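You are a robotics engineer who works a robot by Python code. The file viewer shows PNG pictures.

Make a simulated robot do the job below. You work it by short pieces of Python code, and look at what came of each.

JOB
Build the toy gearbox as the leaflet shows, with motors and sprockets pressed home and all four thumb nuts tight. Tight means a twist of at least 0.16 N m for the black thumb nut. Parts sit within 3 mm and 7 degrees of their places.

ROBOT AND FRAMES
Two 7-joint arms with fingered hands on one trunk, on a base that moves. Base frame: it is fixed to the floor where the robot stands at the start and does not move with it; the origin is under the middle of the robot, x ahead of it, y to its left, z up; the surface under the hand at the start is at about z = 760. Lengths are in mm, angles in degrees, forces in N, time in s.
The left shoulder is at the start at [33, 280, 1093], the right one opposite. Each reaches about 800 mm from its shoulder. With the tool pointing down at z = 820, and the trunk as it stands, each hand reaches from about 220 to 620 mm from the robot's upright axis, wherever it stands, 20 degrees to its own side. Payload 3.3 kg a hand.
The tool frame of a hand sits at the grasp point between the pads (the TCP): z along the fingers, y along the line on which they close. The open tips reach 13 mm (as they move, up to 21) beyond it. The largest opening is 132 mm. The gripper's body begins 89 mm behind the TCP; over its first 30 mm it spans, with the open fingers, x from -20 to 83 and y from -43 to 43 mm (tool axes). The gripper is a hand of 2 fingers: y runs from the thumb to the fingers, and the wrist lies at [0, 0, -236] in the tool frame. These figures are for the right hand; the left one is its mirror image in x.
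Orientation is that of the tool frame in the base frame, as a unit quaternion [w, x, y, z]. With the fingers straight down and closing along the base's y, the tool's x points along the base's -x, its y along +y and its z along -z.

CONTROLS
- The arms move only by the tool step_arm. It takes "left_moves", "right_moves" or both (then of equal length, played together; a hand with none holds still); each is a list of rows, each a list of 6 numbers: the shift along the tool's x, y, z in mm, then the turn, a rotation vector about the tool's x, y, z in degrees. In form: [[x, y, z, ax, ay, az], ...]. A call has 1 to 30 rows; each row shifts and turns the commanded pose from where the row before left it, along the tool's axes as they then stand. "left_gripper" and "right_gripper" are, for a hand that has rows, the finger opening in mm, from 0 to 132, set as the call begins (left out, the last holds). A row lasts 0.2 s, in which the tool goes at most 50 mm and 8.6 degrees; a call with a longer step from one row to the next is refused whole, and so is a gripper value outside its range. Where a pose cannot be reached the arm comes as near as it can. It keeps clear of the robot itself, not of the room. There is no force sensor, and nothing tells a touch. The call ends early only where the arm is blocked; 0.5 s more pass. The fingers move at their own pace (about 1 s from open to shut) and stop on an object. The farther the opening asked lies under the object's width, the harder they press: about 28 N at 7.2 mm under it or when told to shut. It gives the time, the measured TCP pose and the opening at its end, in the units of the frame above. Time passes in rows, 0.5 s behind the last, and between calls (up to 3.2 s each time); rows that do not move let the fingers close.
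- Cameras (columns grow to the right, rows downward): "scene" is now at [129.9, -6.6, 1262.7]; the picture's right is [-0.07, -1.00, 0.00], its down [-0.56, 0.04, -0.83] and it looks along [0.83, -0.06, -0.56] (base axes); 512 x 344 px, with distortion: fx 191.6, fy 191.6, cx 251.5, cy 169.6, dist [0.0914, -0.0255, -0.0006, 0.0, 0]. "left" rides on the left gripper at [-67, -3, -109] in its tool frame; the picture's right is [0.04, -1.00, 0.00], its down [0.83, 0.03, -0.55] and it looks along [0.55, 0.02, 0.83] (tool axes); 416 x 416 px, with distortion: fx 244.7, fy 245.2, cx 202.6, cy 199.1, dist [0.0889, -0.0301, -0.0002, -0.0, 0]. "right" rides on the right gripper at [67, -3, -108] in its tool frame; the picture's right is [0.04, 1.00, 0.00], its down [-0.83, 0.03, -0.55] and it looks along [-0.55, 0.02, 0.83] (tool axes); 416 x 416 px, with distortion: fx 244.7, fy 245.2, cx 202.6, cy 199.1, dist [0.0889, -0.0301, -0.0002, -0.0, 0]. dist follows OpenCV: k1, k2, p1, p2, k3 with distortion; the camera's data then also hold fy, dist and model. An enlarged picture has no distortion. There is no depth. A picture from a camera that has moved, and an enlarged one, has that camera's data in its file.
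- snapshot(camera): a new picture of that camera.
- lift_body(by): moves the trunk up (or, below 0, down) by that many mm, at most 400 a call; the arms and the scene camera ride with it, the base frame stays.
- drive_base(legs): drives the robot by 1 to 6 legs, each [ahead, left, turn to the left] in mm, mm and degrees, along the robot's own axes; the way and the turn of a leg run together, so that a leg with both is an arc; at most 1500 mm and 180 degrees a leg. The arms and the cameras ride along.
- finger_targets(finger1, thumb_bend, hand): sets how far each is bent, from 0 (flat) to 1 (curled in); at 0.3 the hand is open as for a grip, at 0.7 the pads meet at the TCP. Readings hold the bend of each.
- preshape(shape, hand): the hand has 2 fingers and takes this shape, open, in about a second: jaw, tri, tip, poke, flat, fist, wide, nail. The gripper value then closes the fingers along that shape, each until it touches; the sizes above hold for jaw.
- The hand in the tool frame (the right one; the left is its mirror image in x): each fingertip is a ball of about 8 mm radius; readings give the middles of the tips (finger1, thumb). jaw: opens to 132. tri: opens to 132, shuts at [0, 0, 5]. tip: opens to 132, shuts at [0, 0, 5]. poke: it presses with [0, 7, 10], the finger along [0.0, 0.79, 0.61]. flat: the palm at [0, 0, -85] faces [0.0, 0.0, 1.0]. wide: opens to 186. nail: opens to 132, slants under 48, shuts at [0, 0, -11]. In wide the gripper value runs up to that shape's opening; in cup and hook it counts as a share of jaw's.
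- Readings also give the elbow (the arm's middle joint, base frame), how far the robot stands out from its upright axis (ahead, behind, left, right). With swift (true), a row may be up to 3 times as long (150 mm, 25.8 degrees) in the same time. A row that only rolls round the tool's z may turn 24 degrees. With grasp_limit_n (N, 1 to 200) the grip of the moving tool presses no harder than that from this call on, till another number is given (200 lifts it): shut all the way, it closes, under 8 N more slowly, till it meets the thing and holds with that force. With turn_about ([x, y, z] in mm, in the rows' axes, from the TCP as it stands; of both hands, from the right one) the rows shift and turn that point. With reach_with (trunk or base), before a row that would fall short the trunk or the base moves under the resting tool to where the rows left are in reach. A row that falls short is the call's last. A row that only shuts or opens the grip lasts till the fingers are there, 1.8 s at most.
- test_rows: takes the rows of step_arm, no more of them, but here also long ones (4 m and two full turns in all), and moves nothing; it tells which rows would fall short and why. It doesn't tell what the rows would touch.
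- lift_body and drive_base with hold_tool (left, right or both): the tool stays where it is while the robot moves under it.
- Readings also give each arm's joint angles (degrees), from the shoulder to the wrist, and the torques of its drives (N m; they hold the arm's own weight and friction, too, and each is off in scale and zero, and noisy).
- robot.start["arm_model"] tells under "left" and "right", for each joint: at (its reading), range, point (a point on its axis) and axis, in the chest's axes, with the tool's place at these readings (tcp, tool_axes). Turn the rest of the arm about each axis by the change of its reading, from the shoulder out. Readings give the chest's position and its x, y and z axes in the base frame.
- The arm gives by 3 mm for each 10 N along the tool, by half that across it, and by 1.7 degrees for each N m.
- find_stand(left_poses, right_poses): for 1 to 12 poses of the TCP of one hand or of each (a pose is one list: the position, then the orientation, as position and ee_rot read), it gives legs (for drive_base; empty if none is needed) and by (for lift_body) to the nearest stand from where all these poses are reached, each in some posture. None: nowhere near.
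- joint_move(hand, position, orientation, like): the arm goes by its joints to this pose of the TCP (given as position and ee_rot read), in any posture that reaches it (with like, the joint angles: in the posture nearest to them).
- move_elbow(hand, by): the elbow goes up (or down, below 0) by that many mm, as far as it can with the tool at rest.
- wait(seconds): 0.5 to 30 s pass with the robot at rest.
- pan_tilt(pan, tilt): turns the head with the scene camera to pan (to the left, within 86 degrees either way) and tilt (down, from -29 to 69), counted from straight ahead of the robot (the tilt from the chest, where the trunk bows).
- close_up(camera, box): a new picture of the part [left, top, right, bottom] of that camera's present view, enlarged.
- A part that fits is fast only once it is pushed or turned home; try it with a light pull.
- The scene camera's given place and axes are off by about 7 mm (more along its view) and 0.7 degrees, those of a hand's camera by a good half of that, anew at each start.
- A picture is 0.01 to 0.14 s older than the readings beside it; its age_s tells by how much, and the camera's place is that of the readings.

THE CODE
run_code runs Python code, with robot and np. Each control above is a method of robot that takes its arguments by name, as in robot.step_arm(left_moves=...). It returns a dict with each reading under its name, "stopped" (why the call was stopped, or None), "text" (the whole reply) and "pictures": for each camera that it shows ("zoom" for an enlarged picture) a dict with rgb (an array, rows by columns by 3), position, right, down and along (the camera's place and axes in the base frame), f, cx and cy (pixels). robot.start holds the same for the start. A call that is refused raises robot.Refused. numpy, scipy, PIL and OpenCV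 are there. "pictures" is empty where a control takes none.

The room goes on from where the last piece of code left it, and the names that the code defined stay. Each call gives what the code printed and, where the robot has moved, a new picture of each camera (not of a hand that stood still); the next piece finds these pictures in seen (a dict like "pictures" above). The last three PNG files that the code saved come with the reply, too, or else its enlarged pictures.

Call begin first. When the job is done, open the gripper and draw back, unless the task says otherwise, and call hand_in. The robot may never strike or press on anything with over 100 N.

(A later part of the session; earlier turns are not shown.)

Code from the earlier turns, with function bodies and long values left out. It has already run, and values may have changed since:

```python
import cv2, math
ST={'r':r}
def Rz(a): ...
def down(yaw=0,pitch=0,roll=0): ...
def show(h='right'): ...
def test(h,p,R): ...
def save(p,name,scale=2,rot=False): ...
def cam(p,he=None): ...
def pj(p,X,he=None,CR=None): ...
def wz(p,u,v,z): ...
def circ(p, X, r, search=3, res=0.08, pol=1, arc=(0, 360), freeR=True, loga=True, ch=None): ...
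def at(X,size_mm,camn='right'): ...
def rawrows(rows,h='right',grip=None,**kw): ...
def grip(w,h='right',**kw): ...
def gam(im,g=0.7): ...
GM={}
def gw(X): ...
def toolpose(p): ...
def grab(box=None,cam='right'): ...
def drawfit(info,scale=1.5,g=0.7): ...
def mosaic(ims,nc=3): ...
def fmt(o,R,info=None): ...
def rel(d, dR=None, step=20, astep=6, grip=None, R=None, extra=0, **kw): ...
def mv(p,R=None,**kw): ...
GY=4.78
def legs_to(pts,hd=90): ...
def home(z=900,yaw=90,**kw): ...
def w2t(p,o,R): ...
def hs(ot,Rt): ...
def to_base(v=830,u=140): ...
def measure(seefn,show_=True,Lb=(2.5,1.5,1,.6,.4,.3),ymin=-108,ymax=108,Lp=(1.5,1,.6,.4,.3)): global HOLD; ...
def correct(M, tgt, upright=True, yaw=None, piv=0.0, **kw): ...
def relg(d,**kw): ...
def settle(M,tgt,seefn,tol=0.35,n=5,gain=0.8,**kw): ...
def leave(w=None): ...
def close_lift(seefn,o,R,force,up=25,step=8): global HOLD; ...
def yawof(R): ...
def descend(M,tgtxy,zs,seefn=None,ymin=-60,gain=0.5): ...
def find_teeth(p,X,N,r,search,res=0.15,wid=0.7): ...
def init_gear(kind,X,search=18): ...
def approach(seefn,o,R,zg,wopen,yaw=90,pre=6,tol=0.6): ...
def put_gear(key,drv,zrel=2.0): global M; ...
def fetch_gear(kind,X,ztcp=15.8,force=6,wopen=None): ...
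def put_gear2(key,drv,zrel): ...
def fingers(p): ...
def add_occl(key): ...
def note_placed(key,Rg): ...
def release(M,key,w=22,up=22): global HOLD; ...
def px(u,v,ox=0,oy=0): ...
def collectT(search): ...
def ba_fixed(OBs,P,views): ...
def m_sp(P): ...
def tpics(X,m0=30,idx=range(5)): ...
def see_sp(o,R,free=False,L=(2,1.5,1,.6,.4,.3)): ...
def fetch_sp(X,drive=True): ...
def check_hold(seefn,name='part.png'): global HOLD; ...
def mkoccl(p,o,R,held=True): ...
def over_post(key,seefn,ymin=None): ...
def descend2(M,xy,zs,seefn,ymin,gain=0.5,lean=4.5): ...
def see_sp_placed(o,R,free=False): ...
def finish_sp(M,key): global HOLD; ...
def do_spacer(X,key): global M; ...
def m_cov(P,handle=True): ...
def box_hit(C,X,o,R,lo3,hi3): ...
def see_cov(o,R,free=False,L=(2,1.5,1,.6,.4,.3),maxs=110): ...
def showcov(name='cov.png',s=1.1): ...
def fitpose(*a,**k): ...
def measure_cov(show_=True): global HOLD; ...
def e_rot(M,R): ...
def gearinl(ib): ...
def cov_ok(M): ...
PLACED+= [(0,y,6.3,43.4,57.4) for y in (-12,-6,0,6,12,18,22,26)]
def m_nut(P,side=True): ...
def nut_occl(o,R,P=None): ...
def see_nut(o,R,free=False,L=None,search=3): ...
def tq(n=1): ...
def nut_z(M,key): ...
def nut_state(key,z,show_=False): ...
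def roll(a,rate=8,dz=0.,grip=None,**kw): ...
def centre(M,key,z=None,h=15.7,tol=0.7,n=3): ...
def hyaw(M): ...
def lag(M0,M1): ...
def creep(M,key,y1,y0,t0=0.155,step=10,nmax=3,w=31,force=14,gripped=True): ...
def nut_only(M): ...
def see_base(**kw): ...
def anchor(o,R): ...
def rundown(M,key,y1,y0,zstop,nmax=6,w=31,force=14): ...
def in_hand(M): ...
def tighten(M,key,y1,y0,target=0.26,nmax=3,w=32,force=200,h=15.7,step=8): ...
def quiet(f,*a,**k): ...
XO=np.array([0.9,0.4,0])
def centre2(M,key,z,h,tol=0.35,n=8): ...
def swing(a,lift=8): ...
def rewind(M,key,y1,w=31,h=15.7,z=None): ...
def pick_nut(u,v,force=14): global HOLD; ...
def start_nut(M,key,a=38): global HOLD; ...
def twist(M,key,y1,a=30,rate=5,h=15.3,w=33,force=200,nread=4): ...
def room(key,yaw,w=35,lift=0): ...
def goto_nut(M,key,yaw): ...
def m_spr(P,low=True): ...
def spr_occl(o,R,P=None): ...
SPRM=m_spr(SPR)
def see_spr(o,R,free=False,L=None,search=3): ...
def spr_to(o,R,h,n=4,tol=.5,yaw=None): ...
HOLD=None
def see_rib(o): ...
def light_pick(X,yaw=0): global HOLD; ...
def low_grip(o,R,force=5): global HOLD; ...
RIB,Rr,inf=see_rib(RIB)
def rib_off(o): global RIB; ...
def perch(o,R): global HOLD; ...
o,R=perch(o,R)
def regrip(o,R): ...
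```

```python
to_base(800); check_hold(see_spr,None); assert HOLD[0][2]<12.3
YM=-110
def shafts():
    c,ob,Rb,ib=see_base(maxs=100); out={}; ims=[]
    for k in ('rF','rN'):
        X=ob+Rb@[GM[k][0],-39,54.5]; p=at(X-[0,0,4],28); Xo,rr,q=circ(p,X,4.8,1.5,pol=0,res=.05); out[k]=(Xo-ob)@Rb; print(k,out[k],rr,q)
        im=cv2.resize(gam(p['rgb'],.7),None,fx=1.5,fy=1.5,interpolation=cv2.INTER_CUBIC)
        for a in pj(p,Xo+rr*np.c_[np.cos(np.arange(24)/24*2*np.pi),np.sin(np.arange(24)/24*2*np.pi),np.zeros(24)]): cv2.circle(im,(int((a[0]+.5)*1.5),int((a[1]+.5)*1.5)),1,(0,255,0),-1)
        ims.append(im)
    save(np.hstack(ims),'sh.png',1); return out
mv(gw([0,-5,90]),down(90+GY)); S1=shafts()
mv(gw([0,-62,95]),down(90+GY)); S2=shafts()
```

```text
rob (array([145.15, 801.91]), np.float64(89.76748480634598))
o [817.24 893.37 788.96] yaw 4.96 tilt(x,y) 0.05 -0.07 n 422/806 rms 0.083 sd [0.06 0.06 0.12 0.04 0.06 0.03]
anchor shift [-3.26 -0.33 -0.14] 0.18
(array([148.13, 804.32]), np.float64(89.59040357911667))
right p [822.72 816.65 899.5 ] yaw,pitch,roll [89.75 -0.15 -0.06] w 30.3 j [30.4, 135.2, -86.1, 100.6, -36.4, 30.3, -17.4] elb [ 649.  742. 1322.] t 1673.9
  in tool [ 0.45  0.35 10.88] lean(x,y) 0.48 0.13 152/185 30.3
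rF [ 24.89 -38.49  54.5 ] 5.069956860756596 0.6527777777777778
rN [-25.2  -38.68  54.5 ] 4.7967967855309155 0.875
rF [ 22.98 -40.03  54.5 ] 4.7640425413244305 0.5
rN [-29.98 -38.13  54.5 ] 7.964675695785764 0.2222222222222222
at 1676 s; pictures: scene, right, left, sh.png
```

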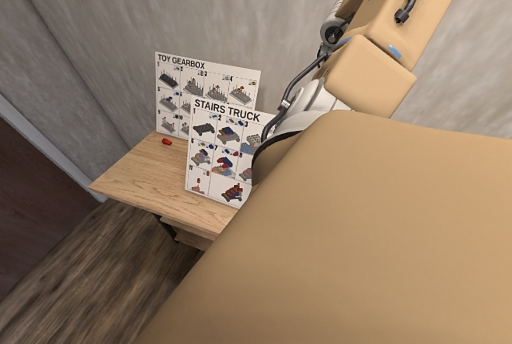

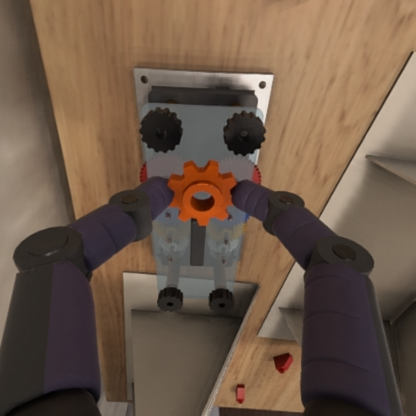

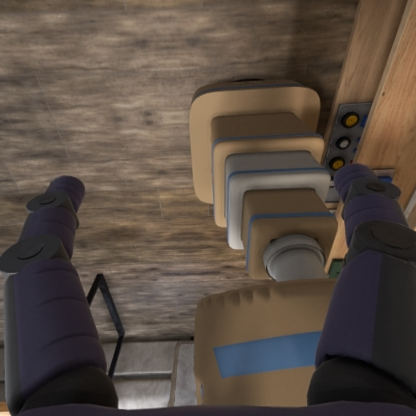

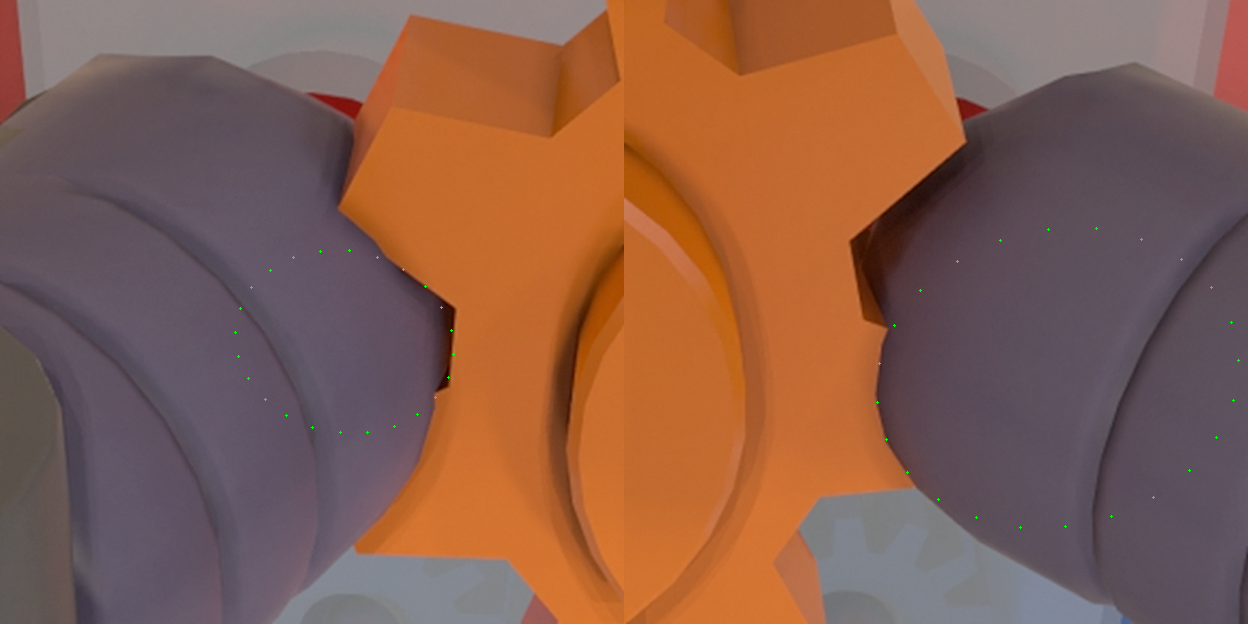

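```python
def over_shaft(T_,yaw):
    T_=np.array(T_,float)
    mv(gw([T_[0],T_[1],T_[2]+20+HOLD[0][2]]),down(yaw+GY)); M=measure(see_spr,show_=False,ymin=YM)
    correct(M,T_+[0,0,9],step=8); M=measure(see_spr,show_=False,ymin=YM)
    correct(M,T_+[0,0,3],step=4,upright=np.degrees(np.linalg.norm(M['Rg'][:2,2]))>.8); M=measure(see_spr,ymin=YM)
    return settle(M,T_+[0,0,1.5],see_spr,tol=0.5,ymin=YM)
def onto(M,xy,zmin=49.6):
    for i in range(8):
        z0=M['og'][2]; h0=HOLD[0][2]; e=np.array(xy)-M['og'][:2]
        if z0<zmin+.5: break
        relg([.45*e[0],.45*e[1],max(-1.5,zmin-z0)],step=2); M=measure(see_spr,ymin=YM); print('   tq',tq(1))
        if np.degrees(np.linalg.norm(M['Rg'][:2,2]))>4 or h0-HOLD[0][2]>.45: print('contact'); break
    return M
M=over_shaft([24.8,-38.6,54.5],90)
assert np.linalg.norm(M['og'][:2]-[24.8,-38.6])<.8
M=onto(M,[24.8,-38.6])
```

```text
part [ 23.51 -38.39  74.22] lean [-0.14 -0.29] yaw 94.3 | tcp [ 23.78 -37.8   84.92] | hold [ 0.54  0.25 10.71] | fit 466/852 156/188 db [-1.19  0.26  0.11] w 30.3
part [ 25.64 -39.63  63.78] lean [-0.09 -0.42] yaw 94.3 | tcp [ 25.94 -39.11  74.58] | hold [ 0.48  0.29 10.8 ] | fit 571/929 146/185 db [-0.68  1.2  -0.06] w 30.3
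part [ 24.69 -38.26  57.28] lean [-0.15 -0.3 ] yaw 94.3 | tcp [ 24.97 -37.78  68.1 ] | hold [ 0.46  0.27 10.82] | fit 548/936 150/188 db [-1.13 -0.22  0.08] w 30.3
part [ 25.13 -38.72  56.68] lean [-0.14 -0.29] yaw 94.3 | tcp [ 25.42 -38.23  67.51] | hold [ 0.46  0.28 10.82] | fit 536/908 149/185 db [ 0.07 -0.59  0.61] w 30.3
part [ 24.99 -38.76  55.76] lean [-0.22 -0.19] yaw 94.3 | tcp [ 25.27 -38.24  66.56] | hold [ 0.47  0.29 10.8 ] | fit 353/543 148/185 db [-1.   -0.08 -0.17] w 30.3
   tq [-1.27 11.13  2.72 -1.16  0.01 -0.14  0.17]
part [ 24.57 -38.14  54.63] lean [-0.14 -0.26] yaw 94.3 | tcp [ 24.87 -37.67  65.48] | hold [ 0.44  0.3  10.85] | fit 545/914 148/185 db [ 0.49  1.65 -0.06] w 30.3
   tq [-1.76 11.01  3.1  -1.92 -0.14 -0.15  0.1 ]
part [ 24.13 -38.77  52.82] lean [-0.21 -0.22] yaw 94.3 | tcp [ 24.41 -38.27  63.63] | hold [ 0.46  0.28 10.81] | fit 549/966 151/185 db [ 0.97 -0.45  0.66] w 30.3
   tq [-0.83 10.84  2.79 -1.53 -0.01 -0.16  0.14]
part [ 24.7  -38.3   50.76] lean [-0.45 -0.76] yaw 94.2 | tcp [ 24.92 -37.96  61.64] | hold [ 0.32  0.23 10.88] | fit 341/508 155/188 db [ 0.56 -0.27 -1.11] w 30.2
   tq [-1.26 10.91  2.55 -1.28 -0.11 -0.25  0.17]
part [ 25.18 -38.88  50.18] lean [-0.   -0.66] yaw 94.3 | tcp [ 25.49 -38.39  60.94] | hold [ 0.47  0.3  10.75] | fit 563/1037 145/185 db [ 0.36 -0.55  1.04] w 30.2
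   tq [-0.45 10.21  2.98 -1.19 -0.03 -0.21  0.1 ]
part [ 24.8  -38.93  48.66] lean [-0.08 -0.87] yaw 94.3 | tcp [ 25.08 -38.45  59.41] | hold [ 0.45  0.27 10.75] | fit 564/1003 141/185 db [-0.82  0.73  1.04] w 30.2
   tq [-0.78 11.05  2.49 -1.29  0.03 -0.08  0.11]
at 1682 s; pictures: scene, right, part.png
```

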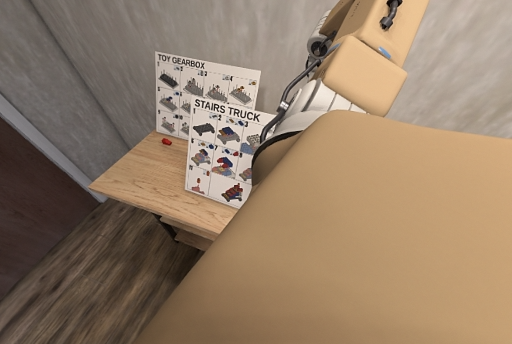

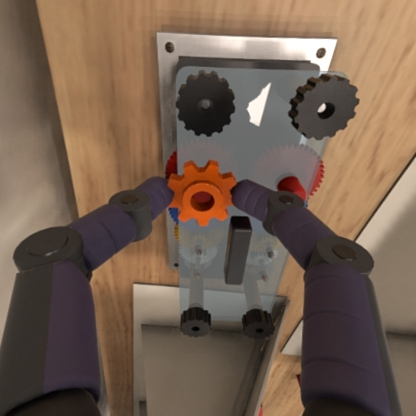

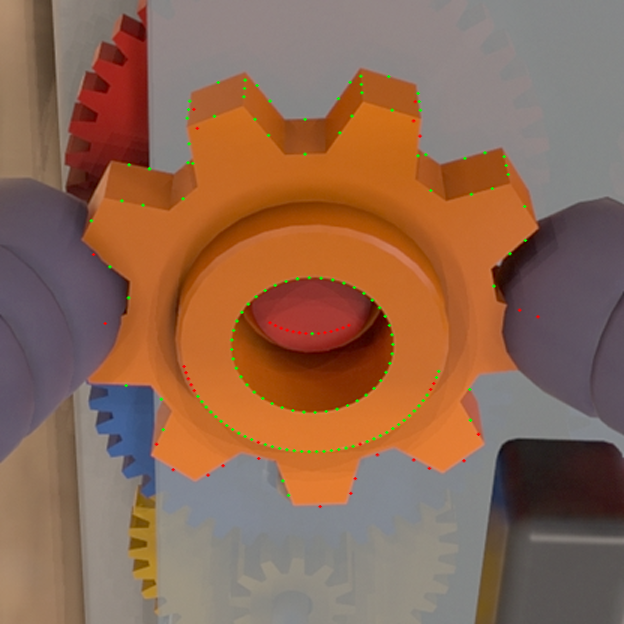

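```python
SPRM_ALL=SPRM; SPRM_ON=SPRM[:5]
def spr_state(xy,z,ph=0,name='part.png'):
    global SPRM
    c,ob,Rb,ib=see_base(ymin=YM); SPRM=SPRM_ON
    try: p,o,R,ip=see_spr(ob+Rb@[xy[0],xy[1],z],Rb@Rz(ph),True)
    finally: SPRM=SPRM_ALL
    tp,tR=toolpose(c); M=dict(og=(o-ob)@Rb,Rg=Rb.T@R,tg=(tp-ob)@Rb,tRg=Rb.T@tR,tR=tR,Rb=Rb,ob=ob,c=c,p=p,ip=ip,ib=ib)
    if name: save(drawfit(ip,1.5)[0],name,1)
    print(f"sprocket {M['og']} lean {np.degrees(M['Rg'][:2,2])} yaw {yawof(M['Rg'])%40:.1f} fit {ip['inl']}/{ip['n']} | tcp {M['tg']} base {ib['inl']}/{ib['n']} tq {ST['r']['right_joint torques']}")
    return M
grip(42); HOLD=None; M=spr_state([24.9,-38.8],47)
rel([0,0,22],step=6); M=spr_state([24.9,-38.8],M['og'][2])
```

```text
sprocket [ 25.02 -38.27  41.97] lean [ 0.09 -0.6 ] yaw 12.9 fit 129/140 | tcp [ 25.04 -38.4   59.57] base 626/1234 tq [-0.95, 11.36, 2.61, -1.21, -0.05, -0.15, 0.2]
sprocket [ 24.94 -38.21  41.56] lean [ 0.31 -0.45] yaw 13.1 fit 152/177 | tcp [ 24.72 -37.5   81.66] base 647/1276 tq [-1.28, 10.61, 3.14, -1.64, -0.04, -0.12, 0.07]
at 1684 s; pictures: scene, right, part.png
```

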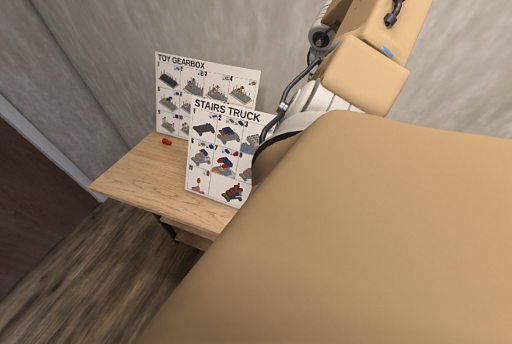

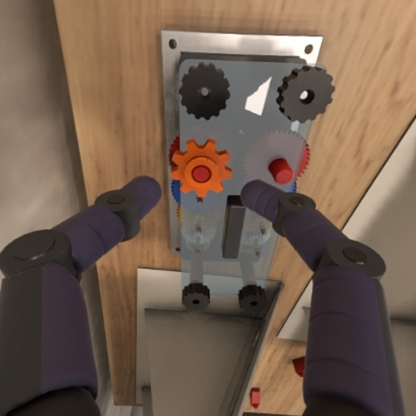

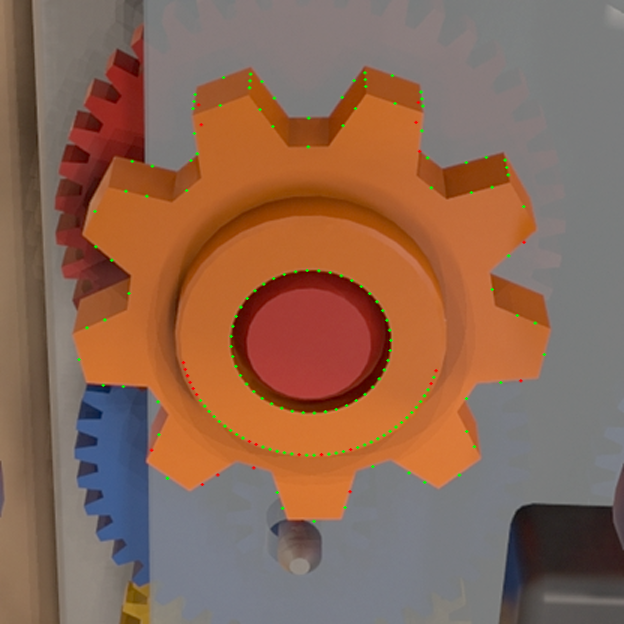

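```python
def spr_height(xy,z=42,yaws=(20,160),h=80):
    rays=[];raw=[];ims=[];rays2=[]
    for y in yaws:
        mv(gw([xy[0],xy[1],h])+Rz(y+GY)@[-12,0,0],down(y+GY)); M=spr_state(xy,z,name=None); ims.append(drawfit(M['ip'],1.5)[0])
        C=(cam(M['p'])[0]-M['ob'])@M['Rb']; top=M['og']+M['Rg']@[0,0,12]; rays.append((C,top))
        Xo,rr,q=circ(M['p'],M['ob']+M['Rb']@top,4.8,.9,pol=0,res=.05); rays2.append((C,(Xo-M['ob'])@M['Rb'])); print('   shaft top',rays2[-1][1]-top,rr,q)
    def tri(rays):
        A=np.zeros((3,3));b=np.zeros(3)
        for C,X in rays: d=(X-C)/np.linalg.norm(X-C); P=np.eye(3)-np.outer(d,d); A+=P; b+=P@C
        return np.linalg.solve(A,b)
    print('hub top',tri(rays),'shaft top',tri(rays2)); save(np.hstack(ims),'part.png',1); return M
M=spr_height([24.9,-38.7])
```

```text
sprocket [ 25.92 -38.8   41.78] lean [-0.3  0. ] yaw 12.9 fit 145/177 | tcp [ 16.43 -43.05  80.08] base 270/548 tq [-1.42, 9.78, 4.05, -0.05, -0.07, -0.19, 0.14]
   shaft top [ 0.07  0.16 -0.  ] 4.861741898512288 1.0
sprocket [ 23.81 -38.68  41.26] lean [-0.22 -0.07] yaw 13.0 fit 175/181 | tcp [ 31.77 -43.32  78.39] base 551/1164 tq [0.21, 12.84, 2.12, -1.91, -0.1, -0.17, 0.16]
   shaft top [0.21 0.18 0.  ] 4.885361295892121 0.9583333333333334
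hub top [ 24.97 -39.15  55.33] shaft top [ 25.11 -38.95  55.21]
at 1692 s; pictures: scene, right, part.png
```

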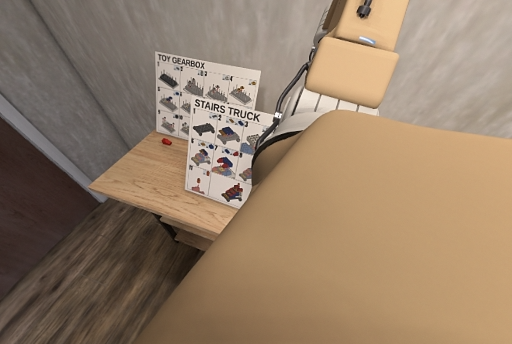

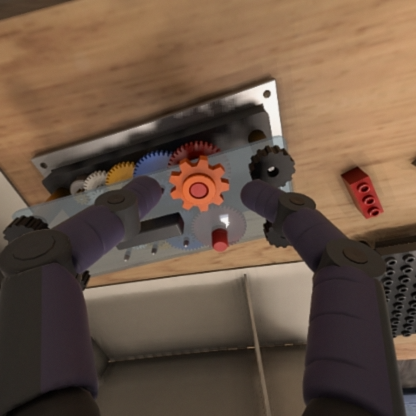

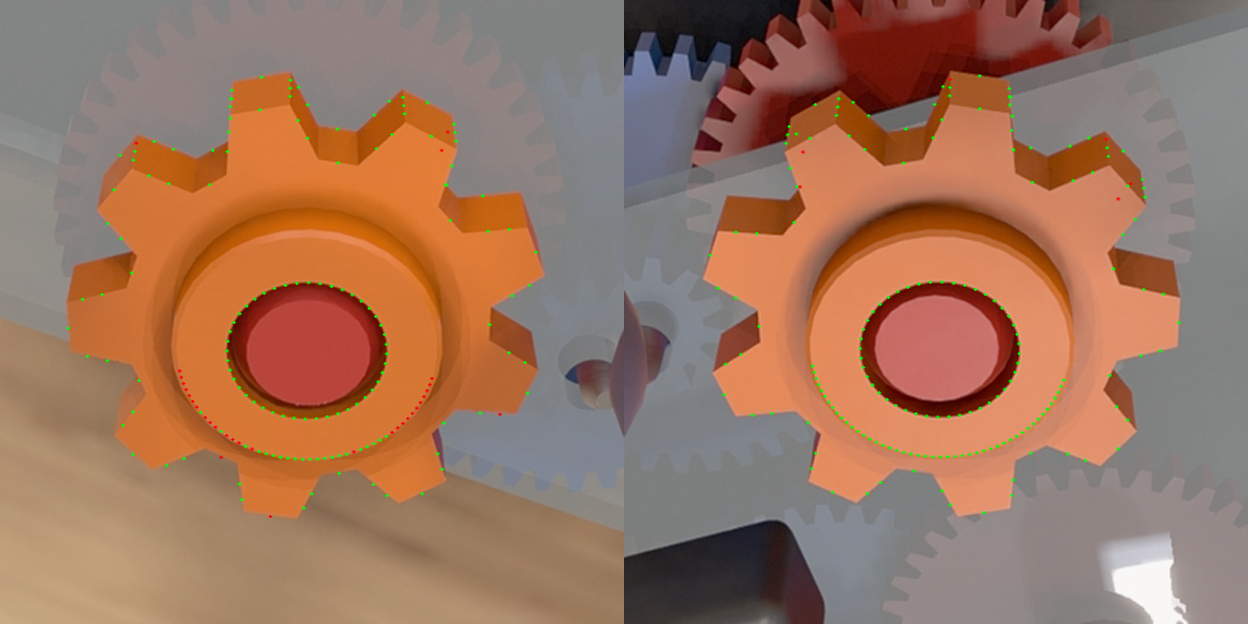

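```python
def tool_g():
    c,ob,Rb,ib=see_base(ymin=YM); tp,tR=toolpose(c); return dict(tg=(tp-ob)@Rb,tRg=Rb.T@tR,tR=tR,Rb=Rb,ob=ob,c=c)
def tool_at(tgt,tol=.5,n=4):
    for i in range(n+1):
        M=tool_g(); e=np.array(tgt)-M['tRg']@XO-M['tg']
        if (np.linalg.norm(e[:2])<tol and abs(e[2])<.7) or i==n: break
        rel(M['Rb']@(e*(1 if i==0 else .7)),step=5)
    print('tool',M['tg'],'err',e); return M
def press_spr(xy,yaw,over=(3,2.5,2.5,2)):
    mv(gw([xy[0],xy[1],84]),down(yaw+GY)); grip(0,grasp_limit_n=200); print(ST['r']['right_fingertips'])
    M=tool_at([xy[0],xy[1],72]); t0=tq(3); print('free',t0)
    rel([0,0,69.3-M['tg'][2]],step=2); tot=0
    for d in over:
        rel([0,0,-d],step=1.5); tot+=d; t=tq(2); M=tool_g(); print(tot,M['tg'],t-t0,ST['r']['right_grip_width'],ST['r']['right_fingertips'])
        if abs(t[1]-t0[1])>11: break
    p=at(M['ob']+M['Rb']@[xy[0],xy[1],55],60); save(gam(p['rgb'],.8),'press.png',1.5)
    rel([0,0,tot+12],step=4)
press_spr([25,-39],90)
```

```text
[[-0.2, 5.7, 4.5], [0.4, -5.5, 4.2]]
tool [ 25.16 -37.85  71.74] err [ 0.24 -0.25  0.25]
free [-0.88 11.45  2.82 -1.1  -0.02 -0.17  0.17]
3 [ 25.64 -37.82  68.62] [-0.8  -1.58 -0.69  0.09 -0.06 -0.12 -0.03] 0.0 [[0.4, 3.8, 4.5], [-0.1, -4.4, 3.6]]
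5.5 [ 25.57 -37.71  68.56] [-0.32 -4.05 -0.59  0.98  0.04  0.05 -0.01] 0.0 [[0.4, 3.8, 4.5], [-0.1, -4.4, 3.6]]
8.0 [ 25.62 -37.67  68.42] [-0.43 -5.24 -0.96  1.5   0.06  0.01 -0.01] 0.0 [[0.4, 3.8, 4.5], [-0.1, -4.4, 3.6]]
10.0 [ 25.57 -37.72  68.39] [-0.77 -6.12 -1.08  2.13 -0.02  0.11  0.01] 0.0 [[0.4, 3.8, 4.5], [-0.1, -4.4, 3.6]]
at 1708 s; pictures: scene, right, press.png
```

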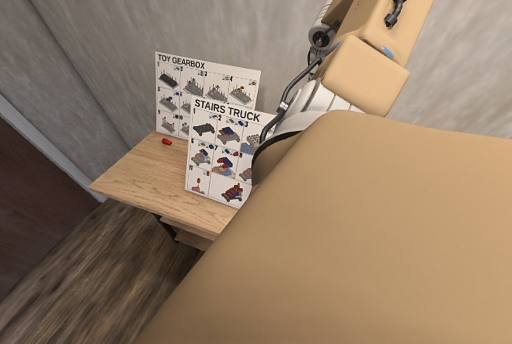

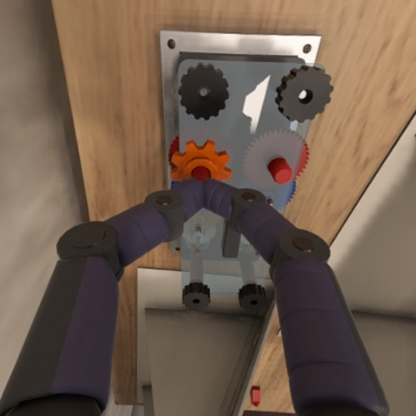

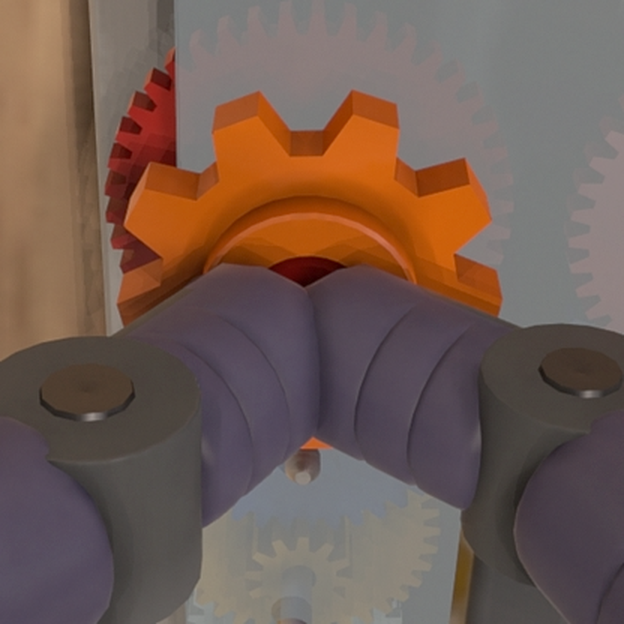

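```python
def jac(r):
    A=robot.start['arm_model']['right']; J_=A['joints'] if isinstance(A,dict) and 'joints' in A else None
    return A
print(str(robot.start['arm_model']['right'])[:1500]); print(ST['r']['chest axes'],ST['r']['chest position'],ST['r']['right_joint angles'])
def pull_spr(xy,yaw):
    grip(42); mv(gw([xy[0],xy[1],75]),down(yaw+GY)); M=tool_at([xy[0],xy[1],64]); M=tool_at([xy[0],xy[1],58.6],tol=.8,n=2)
    M0=spr_state(xy,42,name=None)
    rawrows([[0]*6]*2,'right',0,grasp_limit_n=6); M1=spr_state(xy,42,name=None); print(ST['r']['right_grip_width'])
    for i in range(3):
        rel([0,0,1.5],step=1.5); M2=spr_state(xy,42+0.5*(i+1)); print(ST['r']['right_grip_width'])
        if M2['og'][2]-M1['og'][2]>1.2 or M2['tg'][2]-M1['tg'][2]>2.4: break
    return M0,M1,M2
M0,M1,M2=pull_spr([25,-39],90)
```

```text
{'at': [129.43, 24.5, -101.18, 108.66, -83.67, 31.85, 82.75], 'range': [[-66.0, 170.0], [-23.0, 147.0], [-147.0, 147.0], [2.0, 144.0], [-84.0, 84.0], [-115.0, 115.0], [-172.0, 172.0]], 'point': [[15.7, -214.0, 0.8], [15.7, -280.1, 0.8], [76.9, -316.3, 51.5], [232.1, -375.6, 173.0], [292.5, -184.9, 173.4], [333.6, -189.6, 116.1], [337.5, -189.7, 61.2]], 'axis': [[0.0, -1.0, 0.0001], [0.638, -0.0001, -0.77], [0.7007, -0.4146, 0.5806], [-0.564, 0.1765, 0.8067], [0.8036, -0.1072, 0.5854], [0.1265, 0.9919, 0.0081], [0.0699, -0.0008, -0.9976]], 'slides': [False, False, False, False, False, False, False], 'tcp': [350.2, -189.8, -119.7], 'tool_axes': [[-0.9976, 0.0005, -0.0699], [0.0005, 1.0, -0.0007], [0.0699, -0.0008, -0.9976]]}
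[[0.6936, 0.7193, -0.039], [-0.7198, 0.6942, 0.002], [0.0286, 0.0267, 0.9992]] [677.3, 441.7, 1158.1] [25.1, 125.0, -79.8, 91.2, -37.1, 31.0, -19.3]
tool [ 25.71 -38.39  63.8 ] err [-0.3   0.29  0.2 ]
tool [ 25.32 -38.51  58.53] err [0.08 0.41 0.07]
sprocket [ 25.02 -38.18  43.17] lean [-0.03 -0.31] yaw 12.9 fit 150/180 | tcp [ 25.3  -38.46  58.51] base 620/1241 tq [-0.28, 11.46, 3.14, -0.99, 0.0, -0.21, 0.17]
sprocket [ 25.48 -38.14  43.3 ] lean [ 1.77 -0.7 ] yaw 13.3 fit 137/164 | tcp [ 25.16 -38.51  58.85] base 594/1145 tq [-1.1, 11.54, 3.05, -1.55, -0.09, -0.26, 0.13]
31.6
sprocket [ 25.64 -38.01  44.32] lean [2.08 1.13] yaw 13.2 fit 139/165 | tcp [ 25.33 -38.03  60.21] base 597/1172 tq [-1.33, 11.55, 3.43, -1.0, -0.05, -0.18, 0.17]
31.2
sprocket [ 26.1  -37.88  44.06] lean [6.4  0.76] yaw 14.0 fit 130/152 | tcp [ 24.52 -37.91  62.44] base 356/598 tq [-0.7, 12.03, 3.26, -1.54, 0.28, -0.47, 0.1]
28.1
at 1713 s; pictures: scene, right, part.png
```

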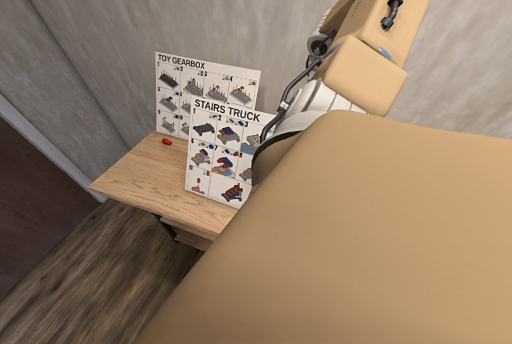

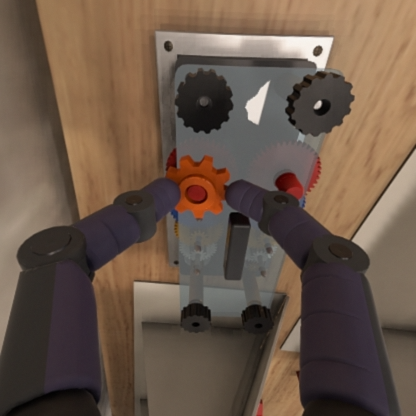

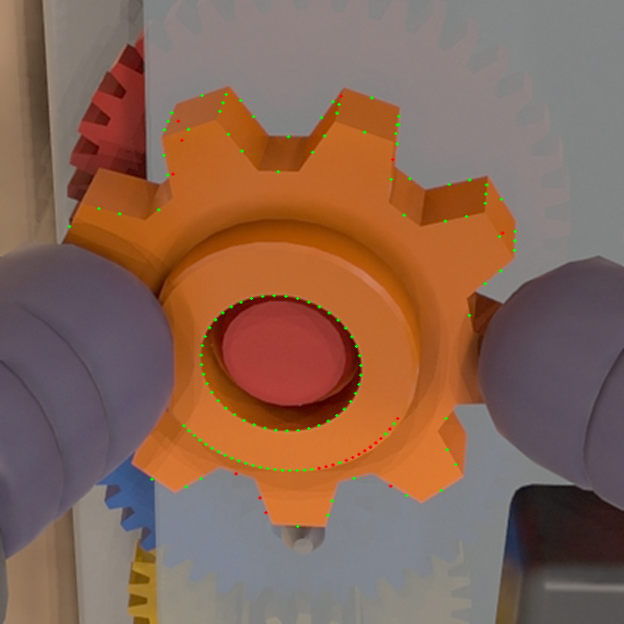

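```python
pp=M2['p']; top=M2['ob']+M2['Rb']@(M2['og']+M2['Rg']@[0,0,12])
for Mx in (M0,M1,M2):
    top=Mx['ob']+Mx['Rb']@(Mx['og']+Mx['Rg']@[0,0,12]); Xo,rr,q=circ(Mx['p'],top,4.8,1.5,pol=0,res=.05); print('shaft top minus bore',(Xo-top)@Mx['Rb'],rr,q)
save(np.hstack([drawfit(M0['ip'],1.5)[0],drawfit(M1['ip'],1.5)[0]]),'before.png',1)
grip(42); M=spr_state([25,-38.5],43,name=None)
rel([0,0,20],step=6)
M=spr_height([24.9,-38.7],43)
```

```text
shaft top minus bore [ 0.03 -0.97  0.  ] 4.806010101470026 0.9305555555555556
shaft top minus bore [-0.02 -0.97 -0.  ] 4.8149667701083585 0.9305555555555556
shaft top minus bore [-0.39 -1.18  0.  ] 4.913079865498164 0.75
sprocket [ 24.88 -38.06  43.15] lean [-0.15 -0.17] yaw 13.0 fit 157/180 | tcp [ 25.2  -37.71  62.15] base 649/1305 tq [-0.38, 12.01, 3.14, -0.73, -0.09, -0.23, 0.16]
sprocket [ 25.95 -38.27  42.83] lean [-0.38 -0.68] yaw 13.3 fit 141/177 | tcp [ 14.21 -42.96  80.55] base 266/508 tq [-1.55, 9.42, 3.52, -0.4, -0.12, -0.23, 0.16]
   shaft top [-0.91 -0.36 -0.  ] 4.813031782783879 0.9166666666666666
sprocket [ 23.9  -38.59  43.1 ] lean [0.04 0.07] yaw 13.2 fit 175/181 | tcp [ 34.6  -43.33  81.46] base 347/531 tq [0.33, 12.84, 1.46, -1.94, 0.06, -0.22, 0.09]
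   shaft top [ 0.88 -0.3   0.  ] 4.845514304359116 1.0
hub top [ 24.81 -38.87  56.6 ] shaft top [ 24.79 -38.86  55.11]
at 1723 s; pictures: scene, right, before.png, part.png
```

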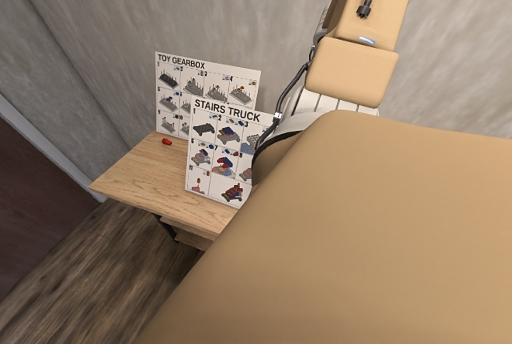

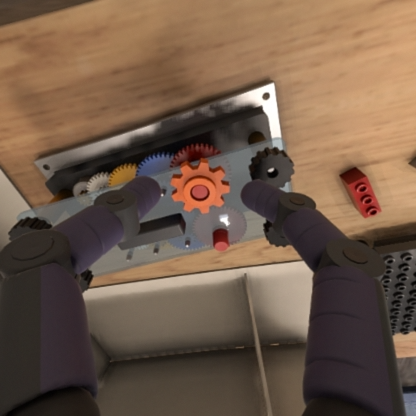

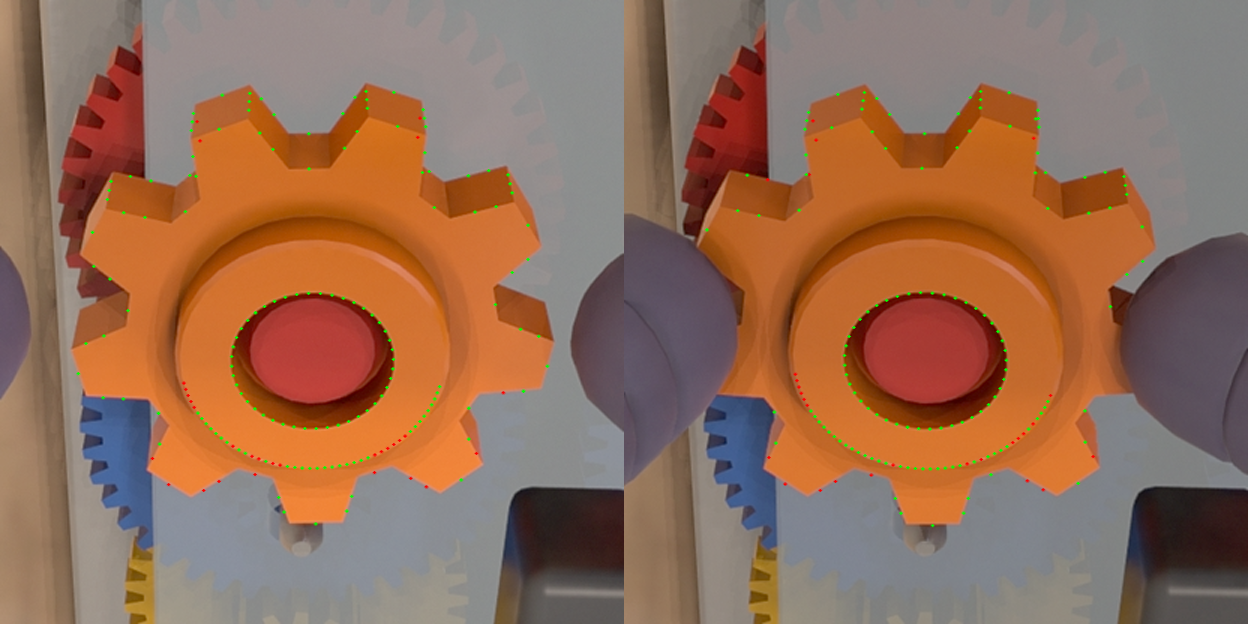

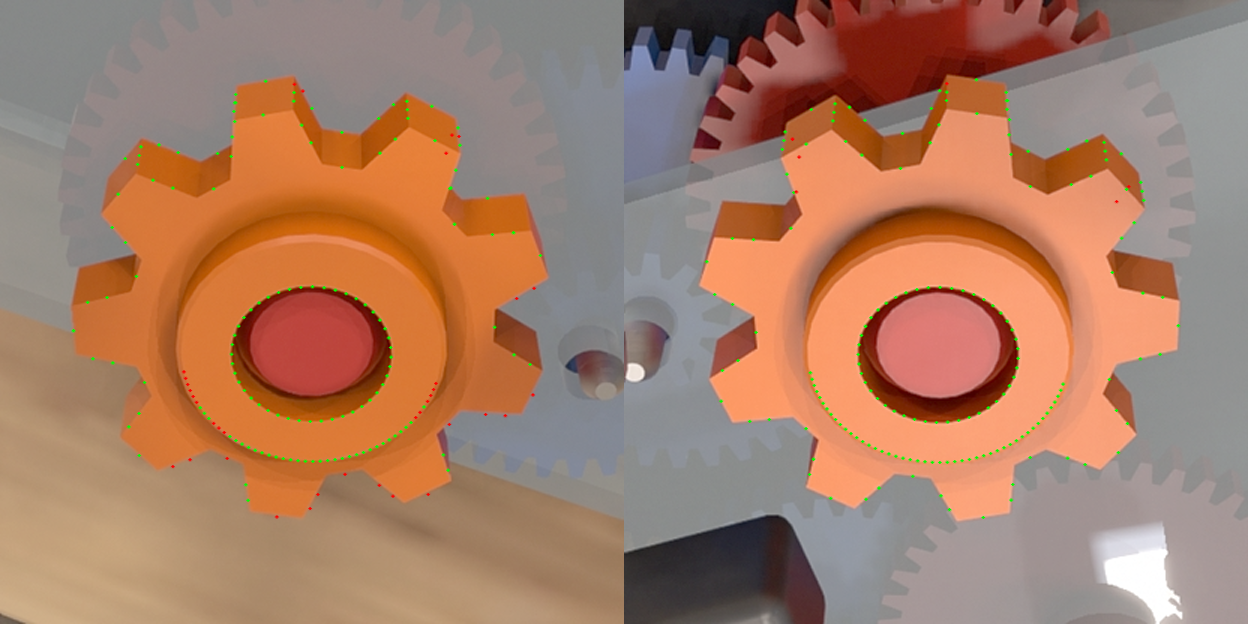

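```python
PLACED+=[(24.8,-38.9,19.2,46.5,52.6),(24.8,-38.9,10.5,52,56.6)]
mv(gw([15,-45,100]),down(90+GY)); leave(46)
legs_to([(135,600),(-45,165)]); show()
for P_,y in (([726,134,778],0),([726,134,830],0),([508,246,782],0),([508,246,810],0),([538,246,855],0)): print(test('right',P_,down(y)))
mv([700,150,880],down(0)); show(); c=grab(); save(gam(c['rgb'],.8),'c.png',2)
```

```text
rob (array([-48.34, 161.53]), np.float64(89.99040357911666))
right p [626.31 181.64 898.6 ] yaw,pitch,roll [90.11  0.14  0.32] w 46.1 j [30.3, 134.7, -85.9, 100.1, -36.5, 30.6, -17.3] elb [ 453.  105. 1321.] t 1731.9
every row is in reach
right fingertips at the last pose, as now bent (base frame): [[648.0, -429.0, 774.0], [606.0, -474.0, 775.0]]
every row is in reach
right fingertips at the last pose, as now bent (base frame): [[648.0, -429.0, 826.0], [605.0, -474.0, 827.0]]
every row is in reach
right fingertips at the last pose, as now bent (base frame): [[568.0, -197.0, 778.0], [525.0, -242.0, 778.0]]
every row is in reach
right fingertips at the last pose, as now bent (base frame): [[567.0, -198.0, 806.0], [525.0, -242.0, 807.0]]
every row is in reach
right fingertips at the last pose, as now bent (base frame): [[589.0, -218.0, 851.0], [546.0, -263.0, 851.0]]
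right p [700.58 147.13 880.2 ] yaw,pitch,roll [0.16 0.09 0.4 ] w 46.1 j [44.9, 121.2, -91.0, 69.0, -54.9, 35.9, 49.1] elb [ 492.  104. 1251.] t 1736.2
at 1736 s; pictures: scene, right, left, c.png
```

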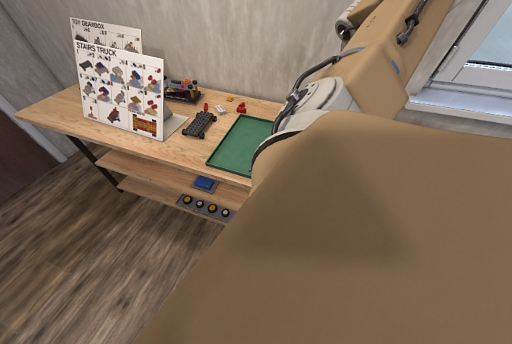

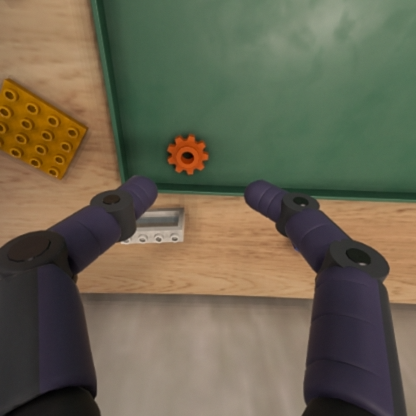

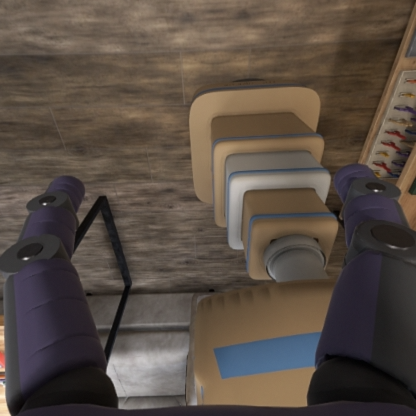

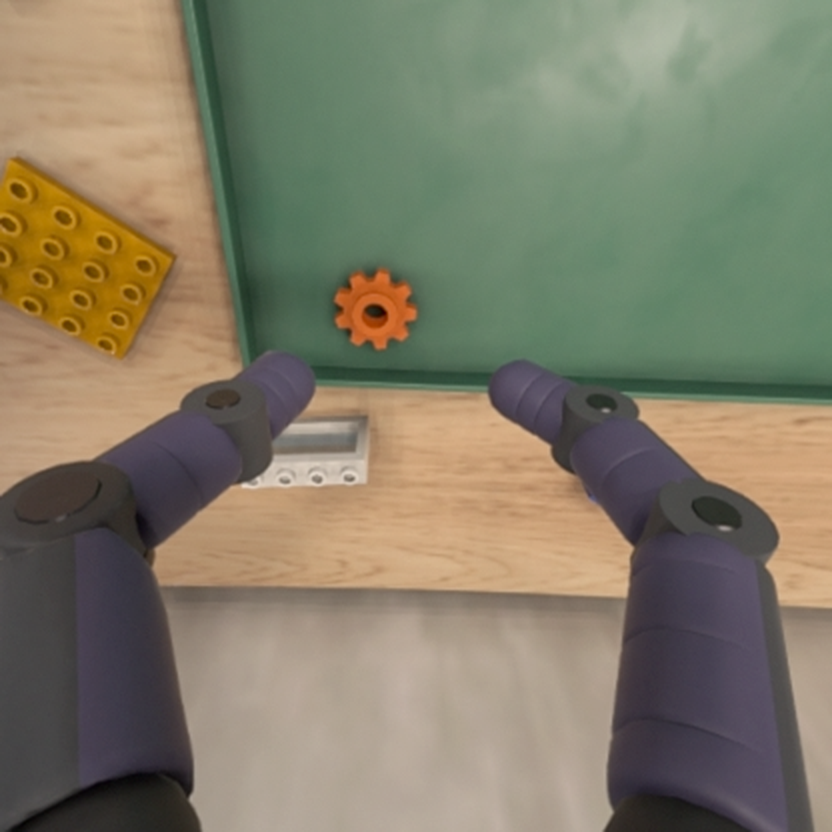

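```python
def low_grip(o,R,force=5):
    global HOLD
    HOLD=None; grip(39); hp=None; tf=tq(3)[1]; stall=0
    for i in range(6):
        p,o,R,inf=see_spr(o,Rz(yawof(R))); tp,tR=toolpose(p); e=o-tR@XO-tp; h=-e[2]; t=tq(2); print('  h',round(h,2),e[:2],round(t[1]-tf,2))
        if hp is not None and h<15.5 and hp-h<.3: stall+=1
        if stall>=2 or (h<15.5 and tf-t[1]>2): break
        hp=h; rel([.5*e[0],.5*e[1],-.7 if h<15.6 else 15.0-h],step=2)
    rawrows([[0]*6]*2,'right',0,grasp_limit_n=force); p,o,R,inf=see_spr(o,R,True); HOLD=w2t(p,o,R); print(hs(*HOLD),ST['r']['right_grip_width'],tq(1))
    for i in range(3):
        rel([0,0,.6],step=2,extra=2); o,R=check_hold(see_spr,None); print('   ',o,tq(1)[[1,3]])
    rel([0,0,5],step=2); o,R=check_hold(see_spr); print(o)
    return o,R
X=wz(c,187.5,156.5,775.5); p=at(X,60); X,rr,q=circ(p,X,6.24,4,pol=0,res=.1); print(X,rr,q); assert q>.7
mv(X+[0,0,40],down(0)); o,R,inf=spr_to(X-[0,0,12],np.eye(3),30,1); o,R,inf=spr_to(o,R,17,3,tol=.7)
o,R=low_grip(o,R)
```

```text
[724.58 134.75 775.5 ] 6.207201000700675 1.0
  err [  1.69  -0.2  -22.93] 177 191 [ 8.84 -1.9 ]
  err [-0.37  0.12  0.02] 176 191 [ 8.18 -1.55]
  err [ -0.39   0.12 -12.95] 177 191 [ 8.18 -1.55]
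  err [-0.83  0.14  0.56] 179 191 [ 7.32 -1.6 ]
  err [-0.23  0.09  0.29] 180 191 [ 7.21 -1.68]
  h 16.76 [-0.14 -1.76] -0.2
  h 15.74 [ 0.13 -0.88] 0.19
  h 15.13 [ 0.55 -0.9 ] -0.2
  h 15.05 [-0.31 -0.47] -0.69
  h 15.19 [-0.46 -0.66] -0.99
in tool [ 1.42  0.81 14.63] lean(x,y) -0.31 -0.11 33.2 [-2.8   5.66  1.2  -1.11 -0.07 -0.28  0.16]
  in tool [ 1.42  0.89 14.67] lean(x,y) -0.31 -0.02 168/183 32.0
    [725.58 134.08 763.39] [ 6.32 -1.19]
  in tool [ 1.35  0.57 15.04] lean(x,y) -0.23 -0.03 167/183 31.4
    [725.11 133.69 763.39] [ 6.69 -1.75]
  in tool [ 1.35  0.58 15.11] lean(x,y) -0.23 -0.15 167/183 31.4
    [724.07 133.31 762.85] [ 6.57 -1.58]
  in tool [ 1.42  0.46 15.42] lean(x,y) -0.32 -0.43 167/184 30.9
[723.31 132.57 768.3 ]
at 1750 s; pictures: scene, right, part.png
```

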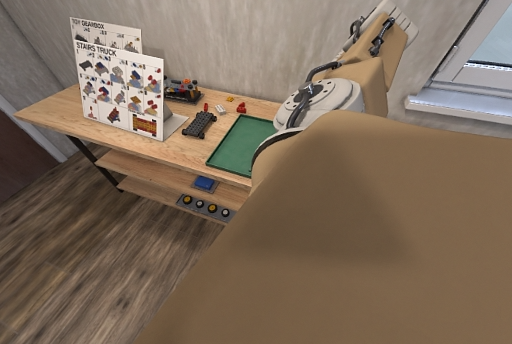

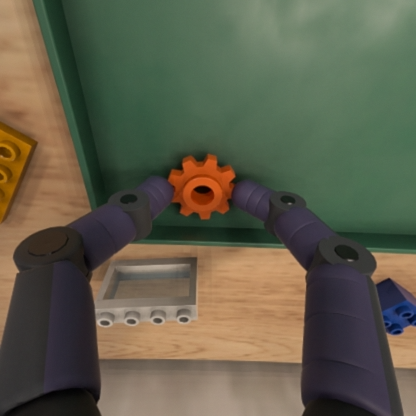

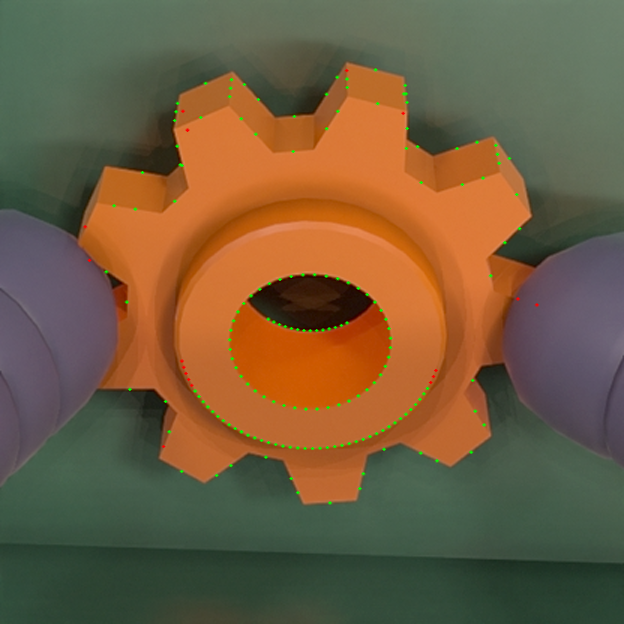

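```python
rel([0,0,2],step=2)
rel(np.array([640,246,770.5])-o-[0,0,2],step=9); o,R=check_hold(see_spr,None); print(o)
if HOLD[0][2]>15.65:
    rel([0,0,-(o[2]-764.5)],step=2); check_hold(see_spr,None); rel([0,0,-1.2],step=2); o,R=check_hold(see_spr,None); print('set down',o,tq(1))
    o,R=low_grip(o,R)
show()
```

```text
in tool [ 1.5   0.29 16.15] lean(x,y) -0.39 -0.63 165/183 30.9
[642.24 247.09 771.55]
  in tool [ 1.44  0.56 16.25] lean(x,y) -0.29 0.38 166/180 31.1
  in tool [ 1.49  0.57 16.04] lean(x,y) -0.39 -0.04 166/181 31.1
set down [640.91 248.36 762.91] [-1.1   6.37  4.16  0.1  -0.08 -0.19  0.16]
  h 15.8 [-0.58 -0.22] 0.15
  h 15.09 [ 0.4  -0.43] 0.23
  h 14.73 [-0.07  0.04] 0.14
  h 14.88 [-0.15  0.19] -0.32
  h 14.76 [-0.15 -0.13] -0.81
in tool [ 1.2   0.63 14.85] lean(x,y) -0.35 0.27 31.9 [-1.9   5.65  2.89 -0.08 -0.23 -0.38  0.07]
  in tool [ 1.2   0.51 14.6 ] lean(x,y) -0.34 -0.07 169/184 31.4
    [641.41 247.42 764.76] [6.56 0.15]
  in tool [ 1.14  0.48 14.71] lean(x,y) -0.34 -0.13 168/184 31.5
    [641.79 248.15 762.36] [6.64 0.31]
  in tool [ 1.13  0.33 14.76] lean(x,y) -0.29 -0.10 168/184 31.0
    [641.95 247.8  762.38] [5.69 0.  ]
  in tool [ 1.2   0.02 15.34] lean(x,y) -0.29 -1.10 164/180 30.8
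[640.98 246.54 766.25]
right p [640.63 248.98 782.9 ] yaw,pitch,roll [-0.1   0.26 -0.02] w 30.8 j [59.1, 110.9, -96.3, 85.1, -53.1, 13.8, 68.6] elb [ 510.  127. 1196.] t 1766.6
at 1767 s; pictures: scene, right, part.png
```

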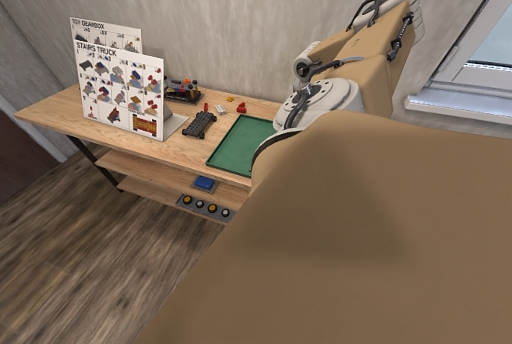

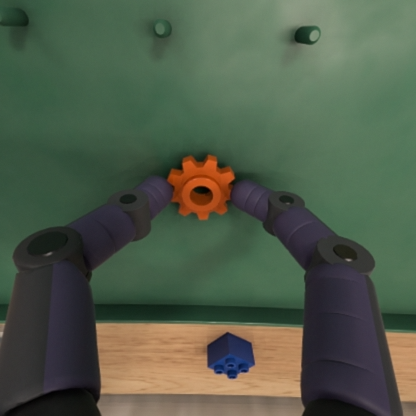

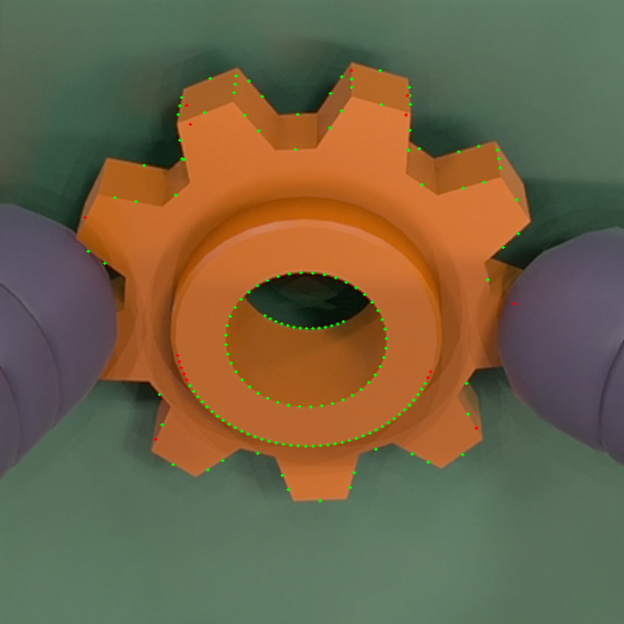

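```python
rel([0,0,-4],step=2); o,R=check_hold(see_spr,None); print(o,tq(1))
HOLD=None; grip(39); tf=6.9
for i in range(6):
    p,o,R,inf=see_spr(o,Rz(yawof(R))); tp,tR=toolpose(p); e=o-tR@XO-tp; h=-e[2]; t=tq(3); print('  h',round(h,2),e[:2],round(t[1]-tf,2))
    if tf-t[1]>2.2 or i==5: break
    rel([.3*e[0],.3*e[1],-.8],step=2)
rawrows([[0]*6]*2,'right',0,grasp_limit_n=5); p,o,R,inf=see_spr(o,R,True); HOLD=w2t(p,o,R); print(hs(*HOLD),ST['r']['right_grip_width'],tq(1))
for i in range(3):
    rel([0,0,.7],step=2,extra=2); o,R=check_hold(see_spr,None)
rel([0,0,7],step=2); o,R=check_hold(see_spr); print(o)
assert HOLD[0][2]<15.2 and o[2]>765
rel([0,0,784.5-o[2]],step=4); o,R=check_hold(see_spr,None); assert HOLD[0][2]<15.6
rel(np.array([508,o[1],784.5])-o,step=8); o,R=check_hold(see_spr,None); print(o)
RIB,Rr,inf=see_rib(np.array([490,o[1],771.3])); print(fmt(RIB,Rr,inf)); save(mosaic(drawfit(inf,1.2),2),'rib.png',1)
```

```text
in tool [ 1.15 -0.08 14.92] lean(x,y) -0.29 -0.15 167/181 30.9
[641.06 247.62 763.93] [-0.46  6.11  4.35 -0.15 -0.03 -0.13  0.13]
  h 14.95 [-0.11 -0.66] -0.55
  h 14.95 [-0.11 -0.6 ] -0.28
  h 14.82 [-0.22 -0.1 ] -1.27
  h 14.68 [-0.16 -0.37] -1.2
  h 14.6 [-0.19  0.11] -1.91
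  h 14.76 [-0.16 -0.21] -2.04
in tool [ 1.23  0.91 14.57] lean(x,y) -0.24 0.04 33.3 [-1.62  4.42  2.52  0.26  0.09 -0.4   0.14]
  in tool [ 1.28  0.76 14.28] lean(x,y) -0.41 -0.13 169/183 33.1
  in tool [ 1.25  0.63 14.33] lean(x,y) -0.34 -0.18 169/184 32.7
  in tool [ 1.25  0.63 14.32] lean(x,y) -0.36 -0.19 170/184 32.7
  in tool [ 1.34  0.42 14.8 ] lean(x,y) -0.32 -0.50 167/183 31.8
[641.04 247.41 768.87]
  in tool [ 1.25  0.42 14.97] lean(x,y) -0.30 -0.53 167/183 31.8
  in tool [ 1.17  0.42 15.2 ] lean(x,y) -0.20 -0.71 166/183 31.8
[507.46 245.98 786.97]
o [489.19 246.18 771.35] yaw -0.43 tilt(x,y) 0.00 0.00 n 64/72 rms 0.073 sd [0.08 0.05 0.3  0.05 0.05 0.19]
at 1786 s; pictures: scene, right, part.png, rib.png
```

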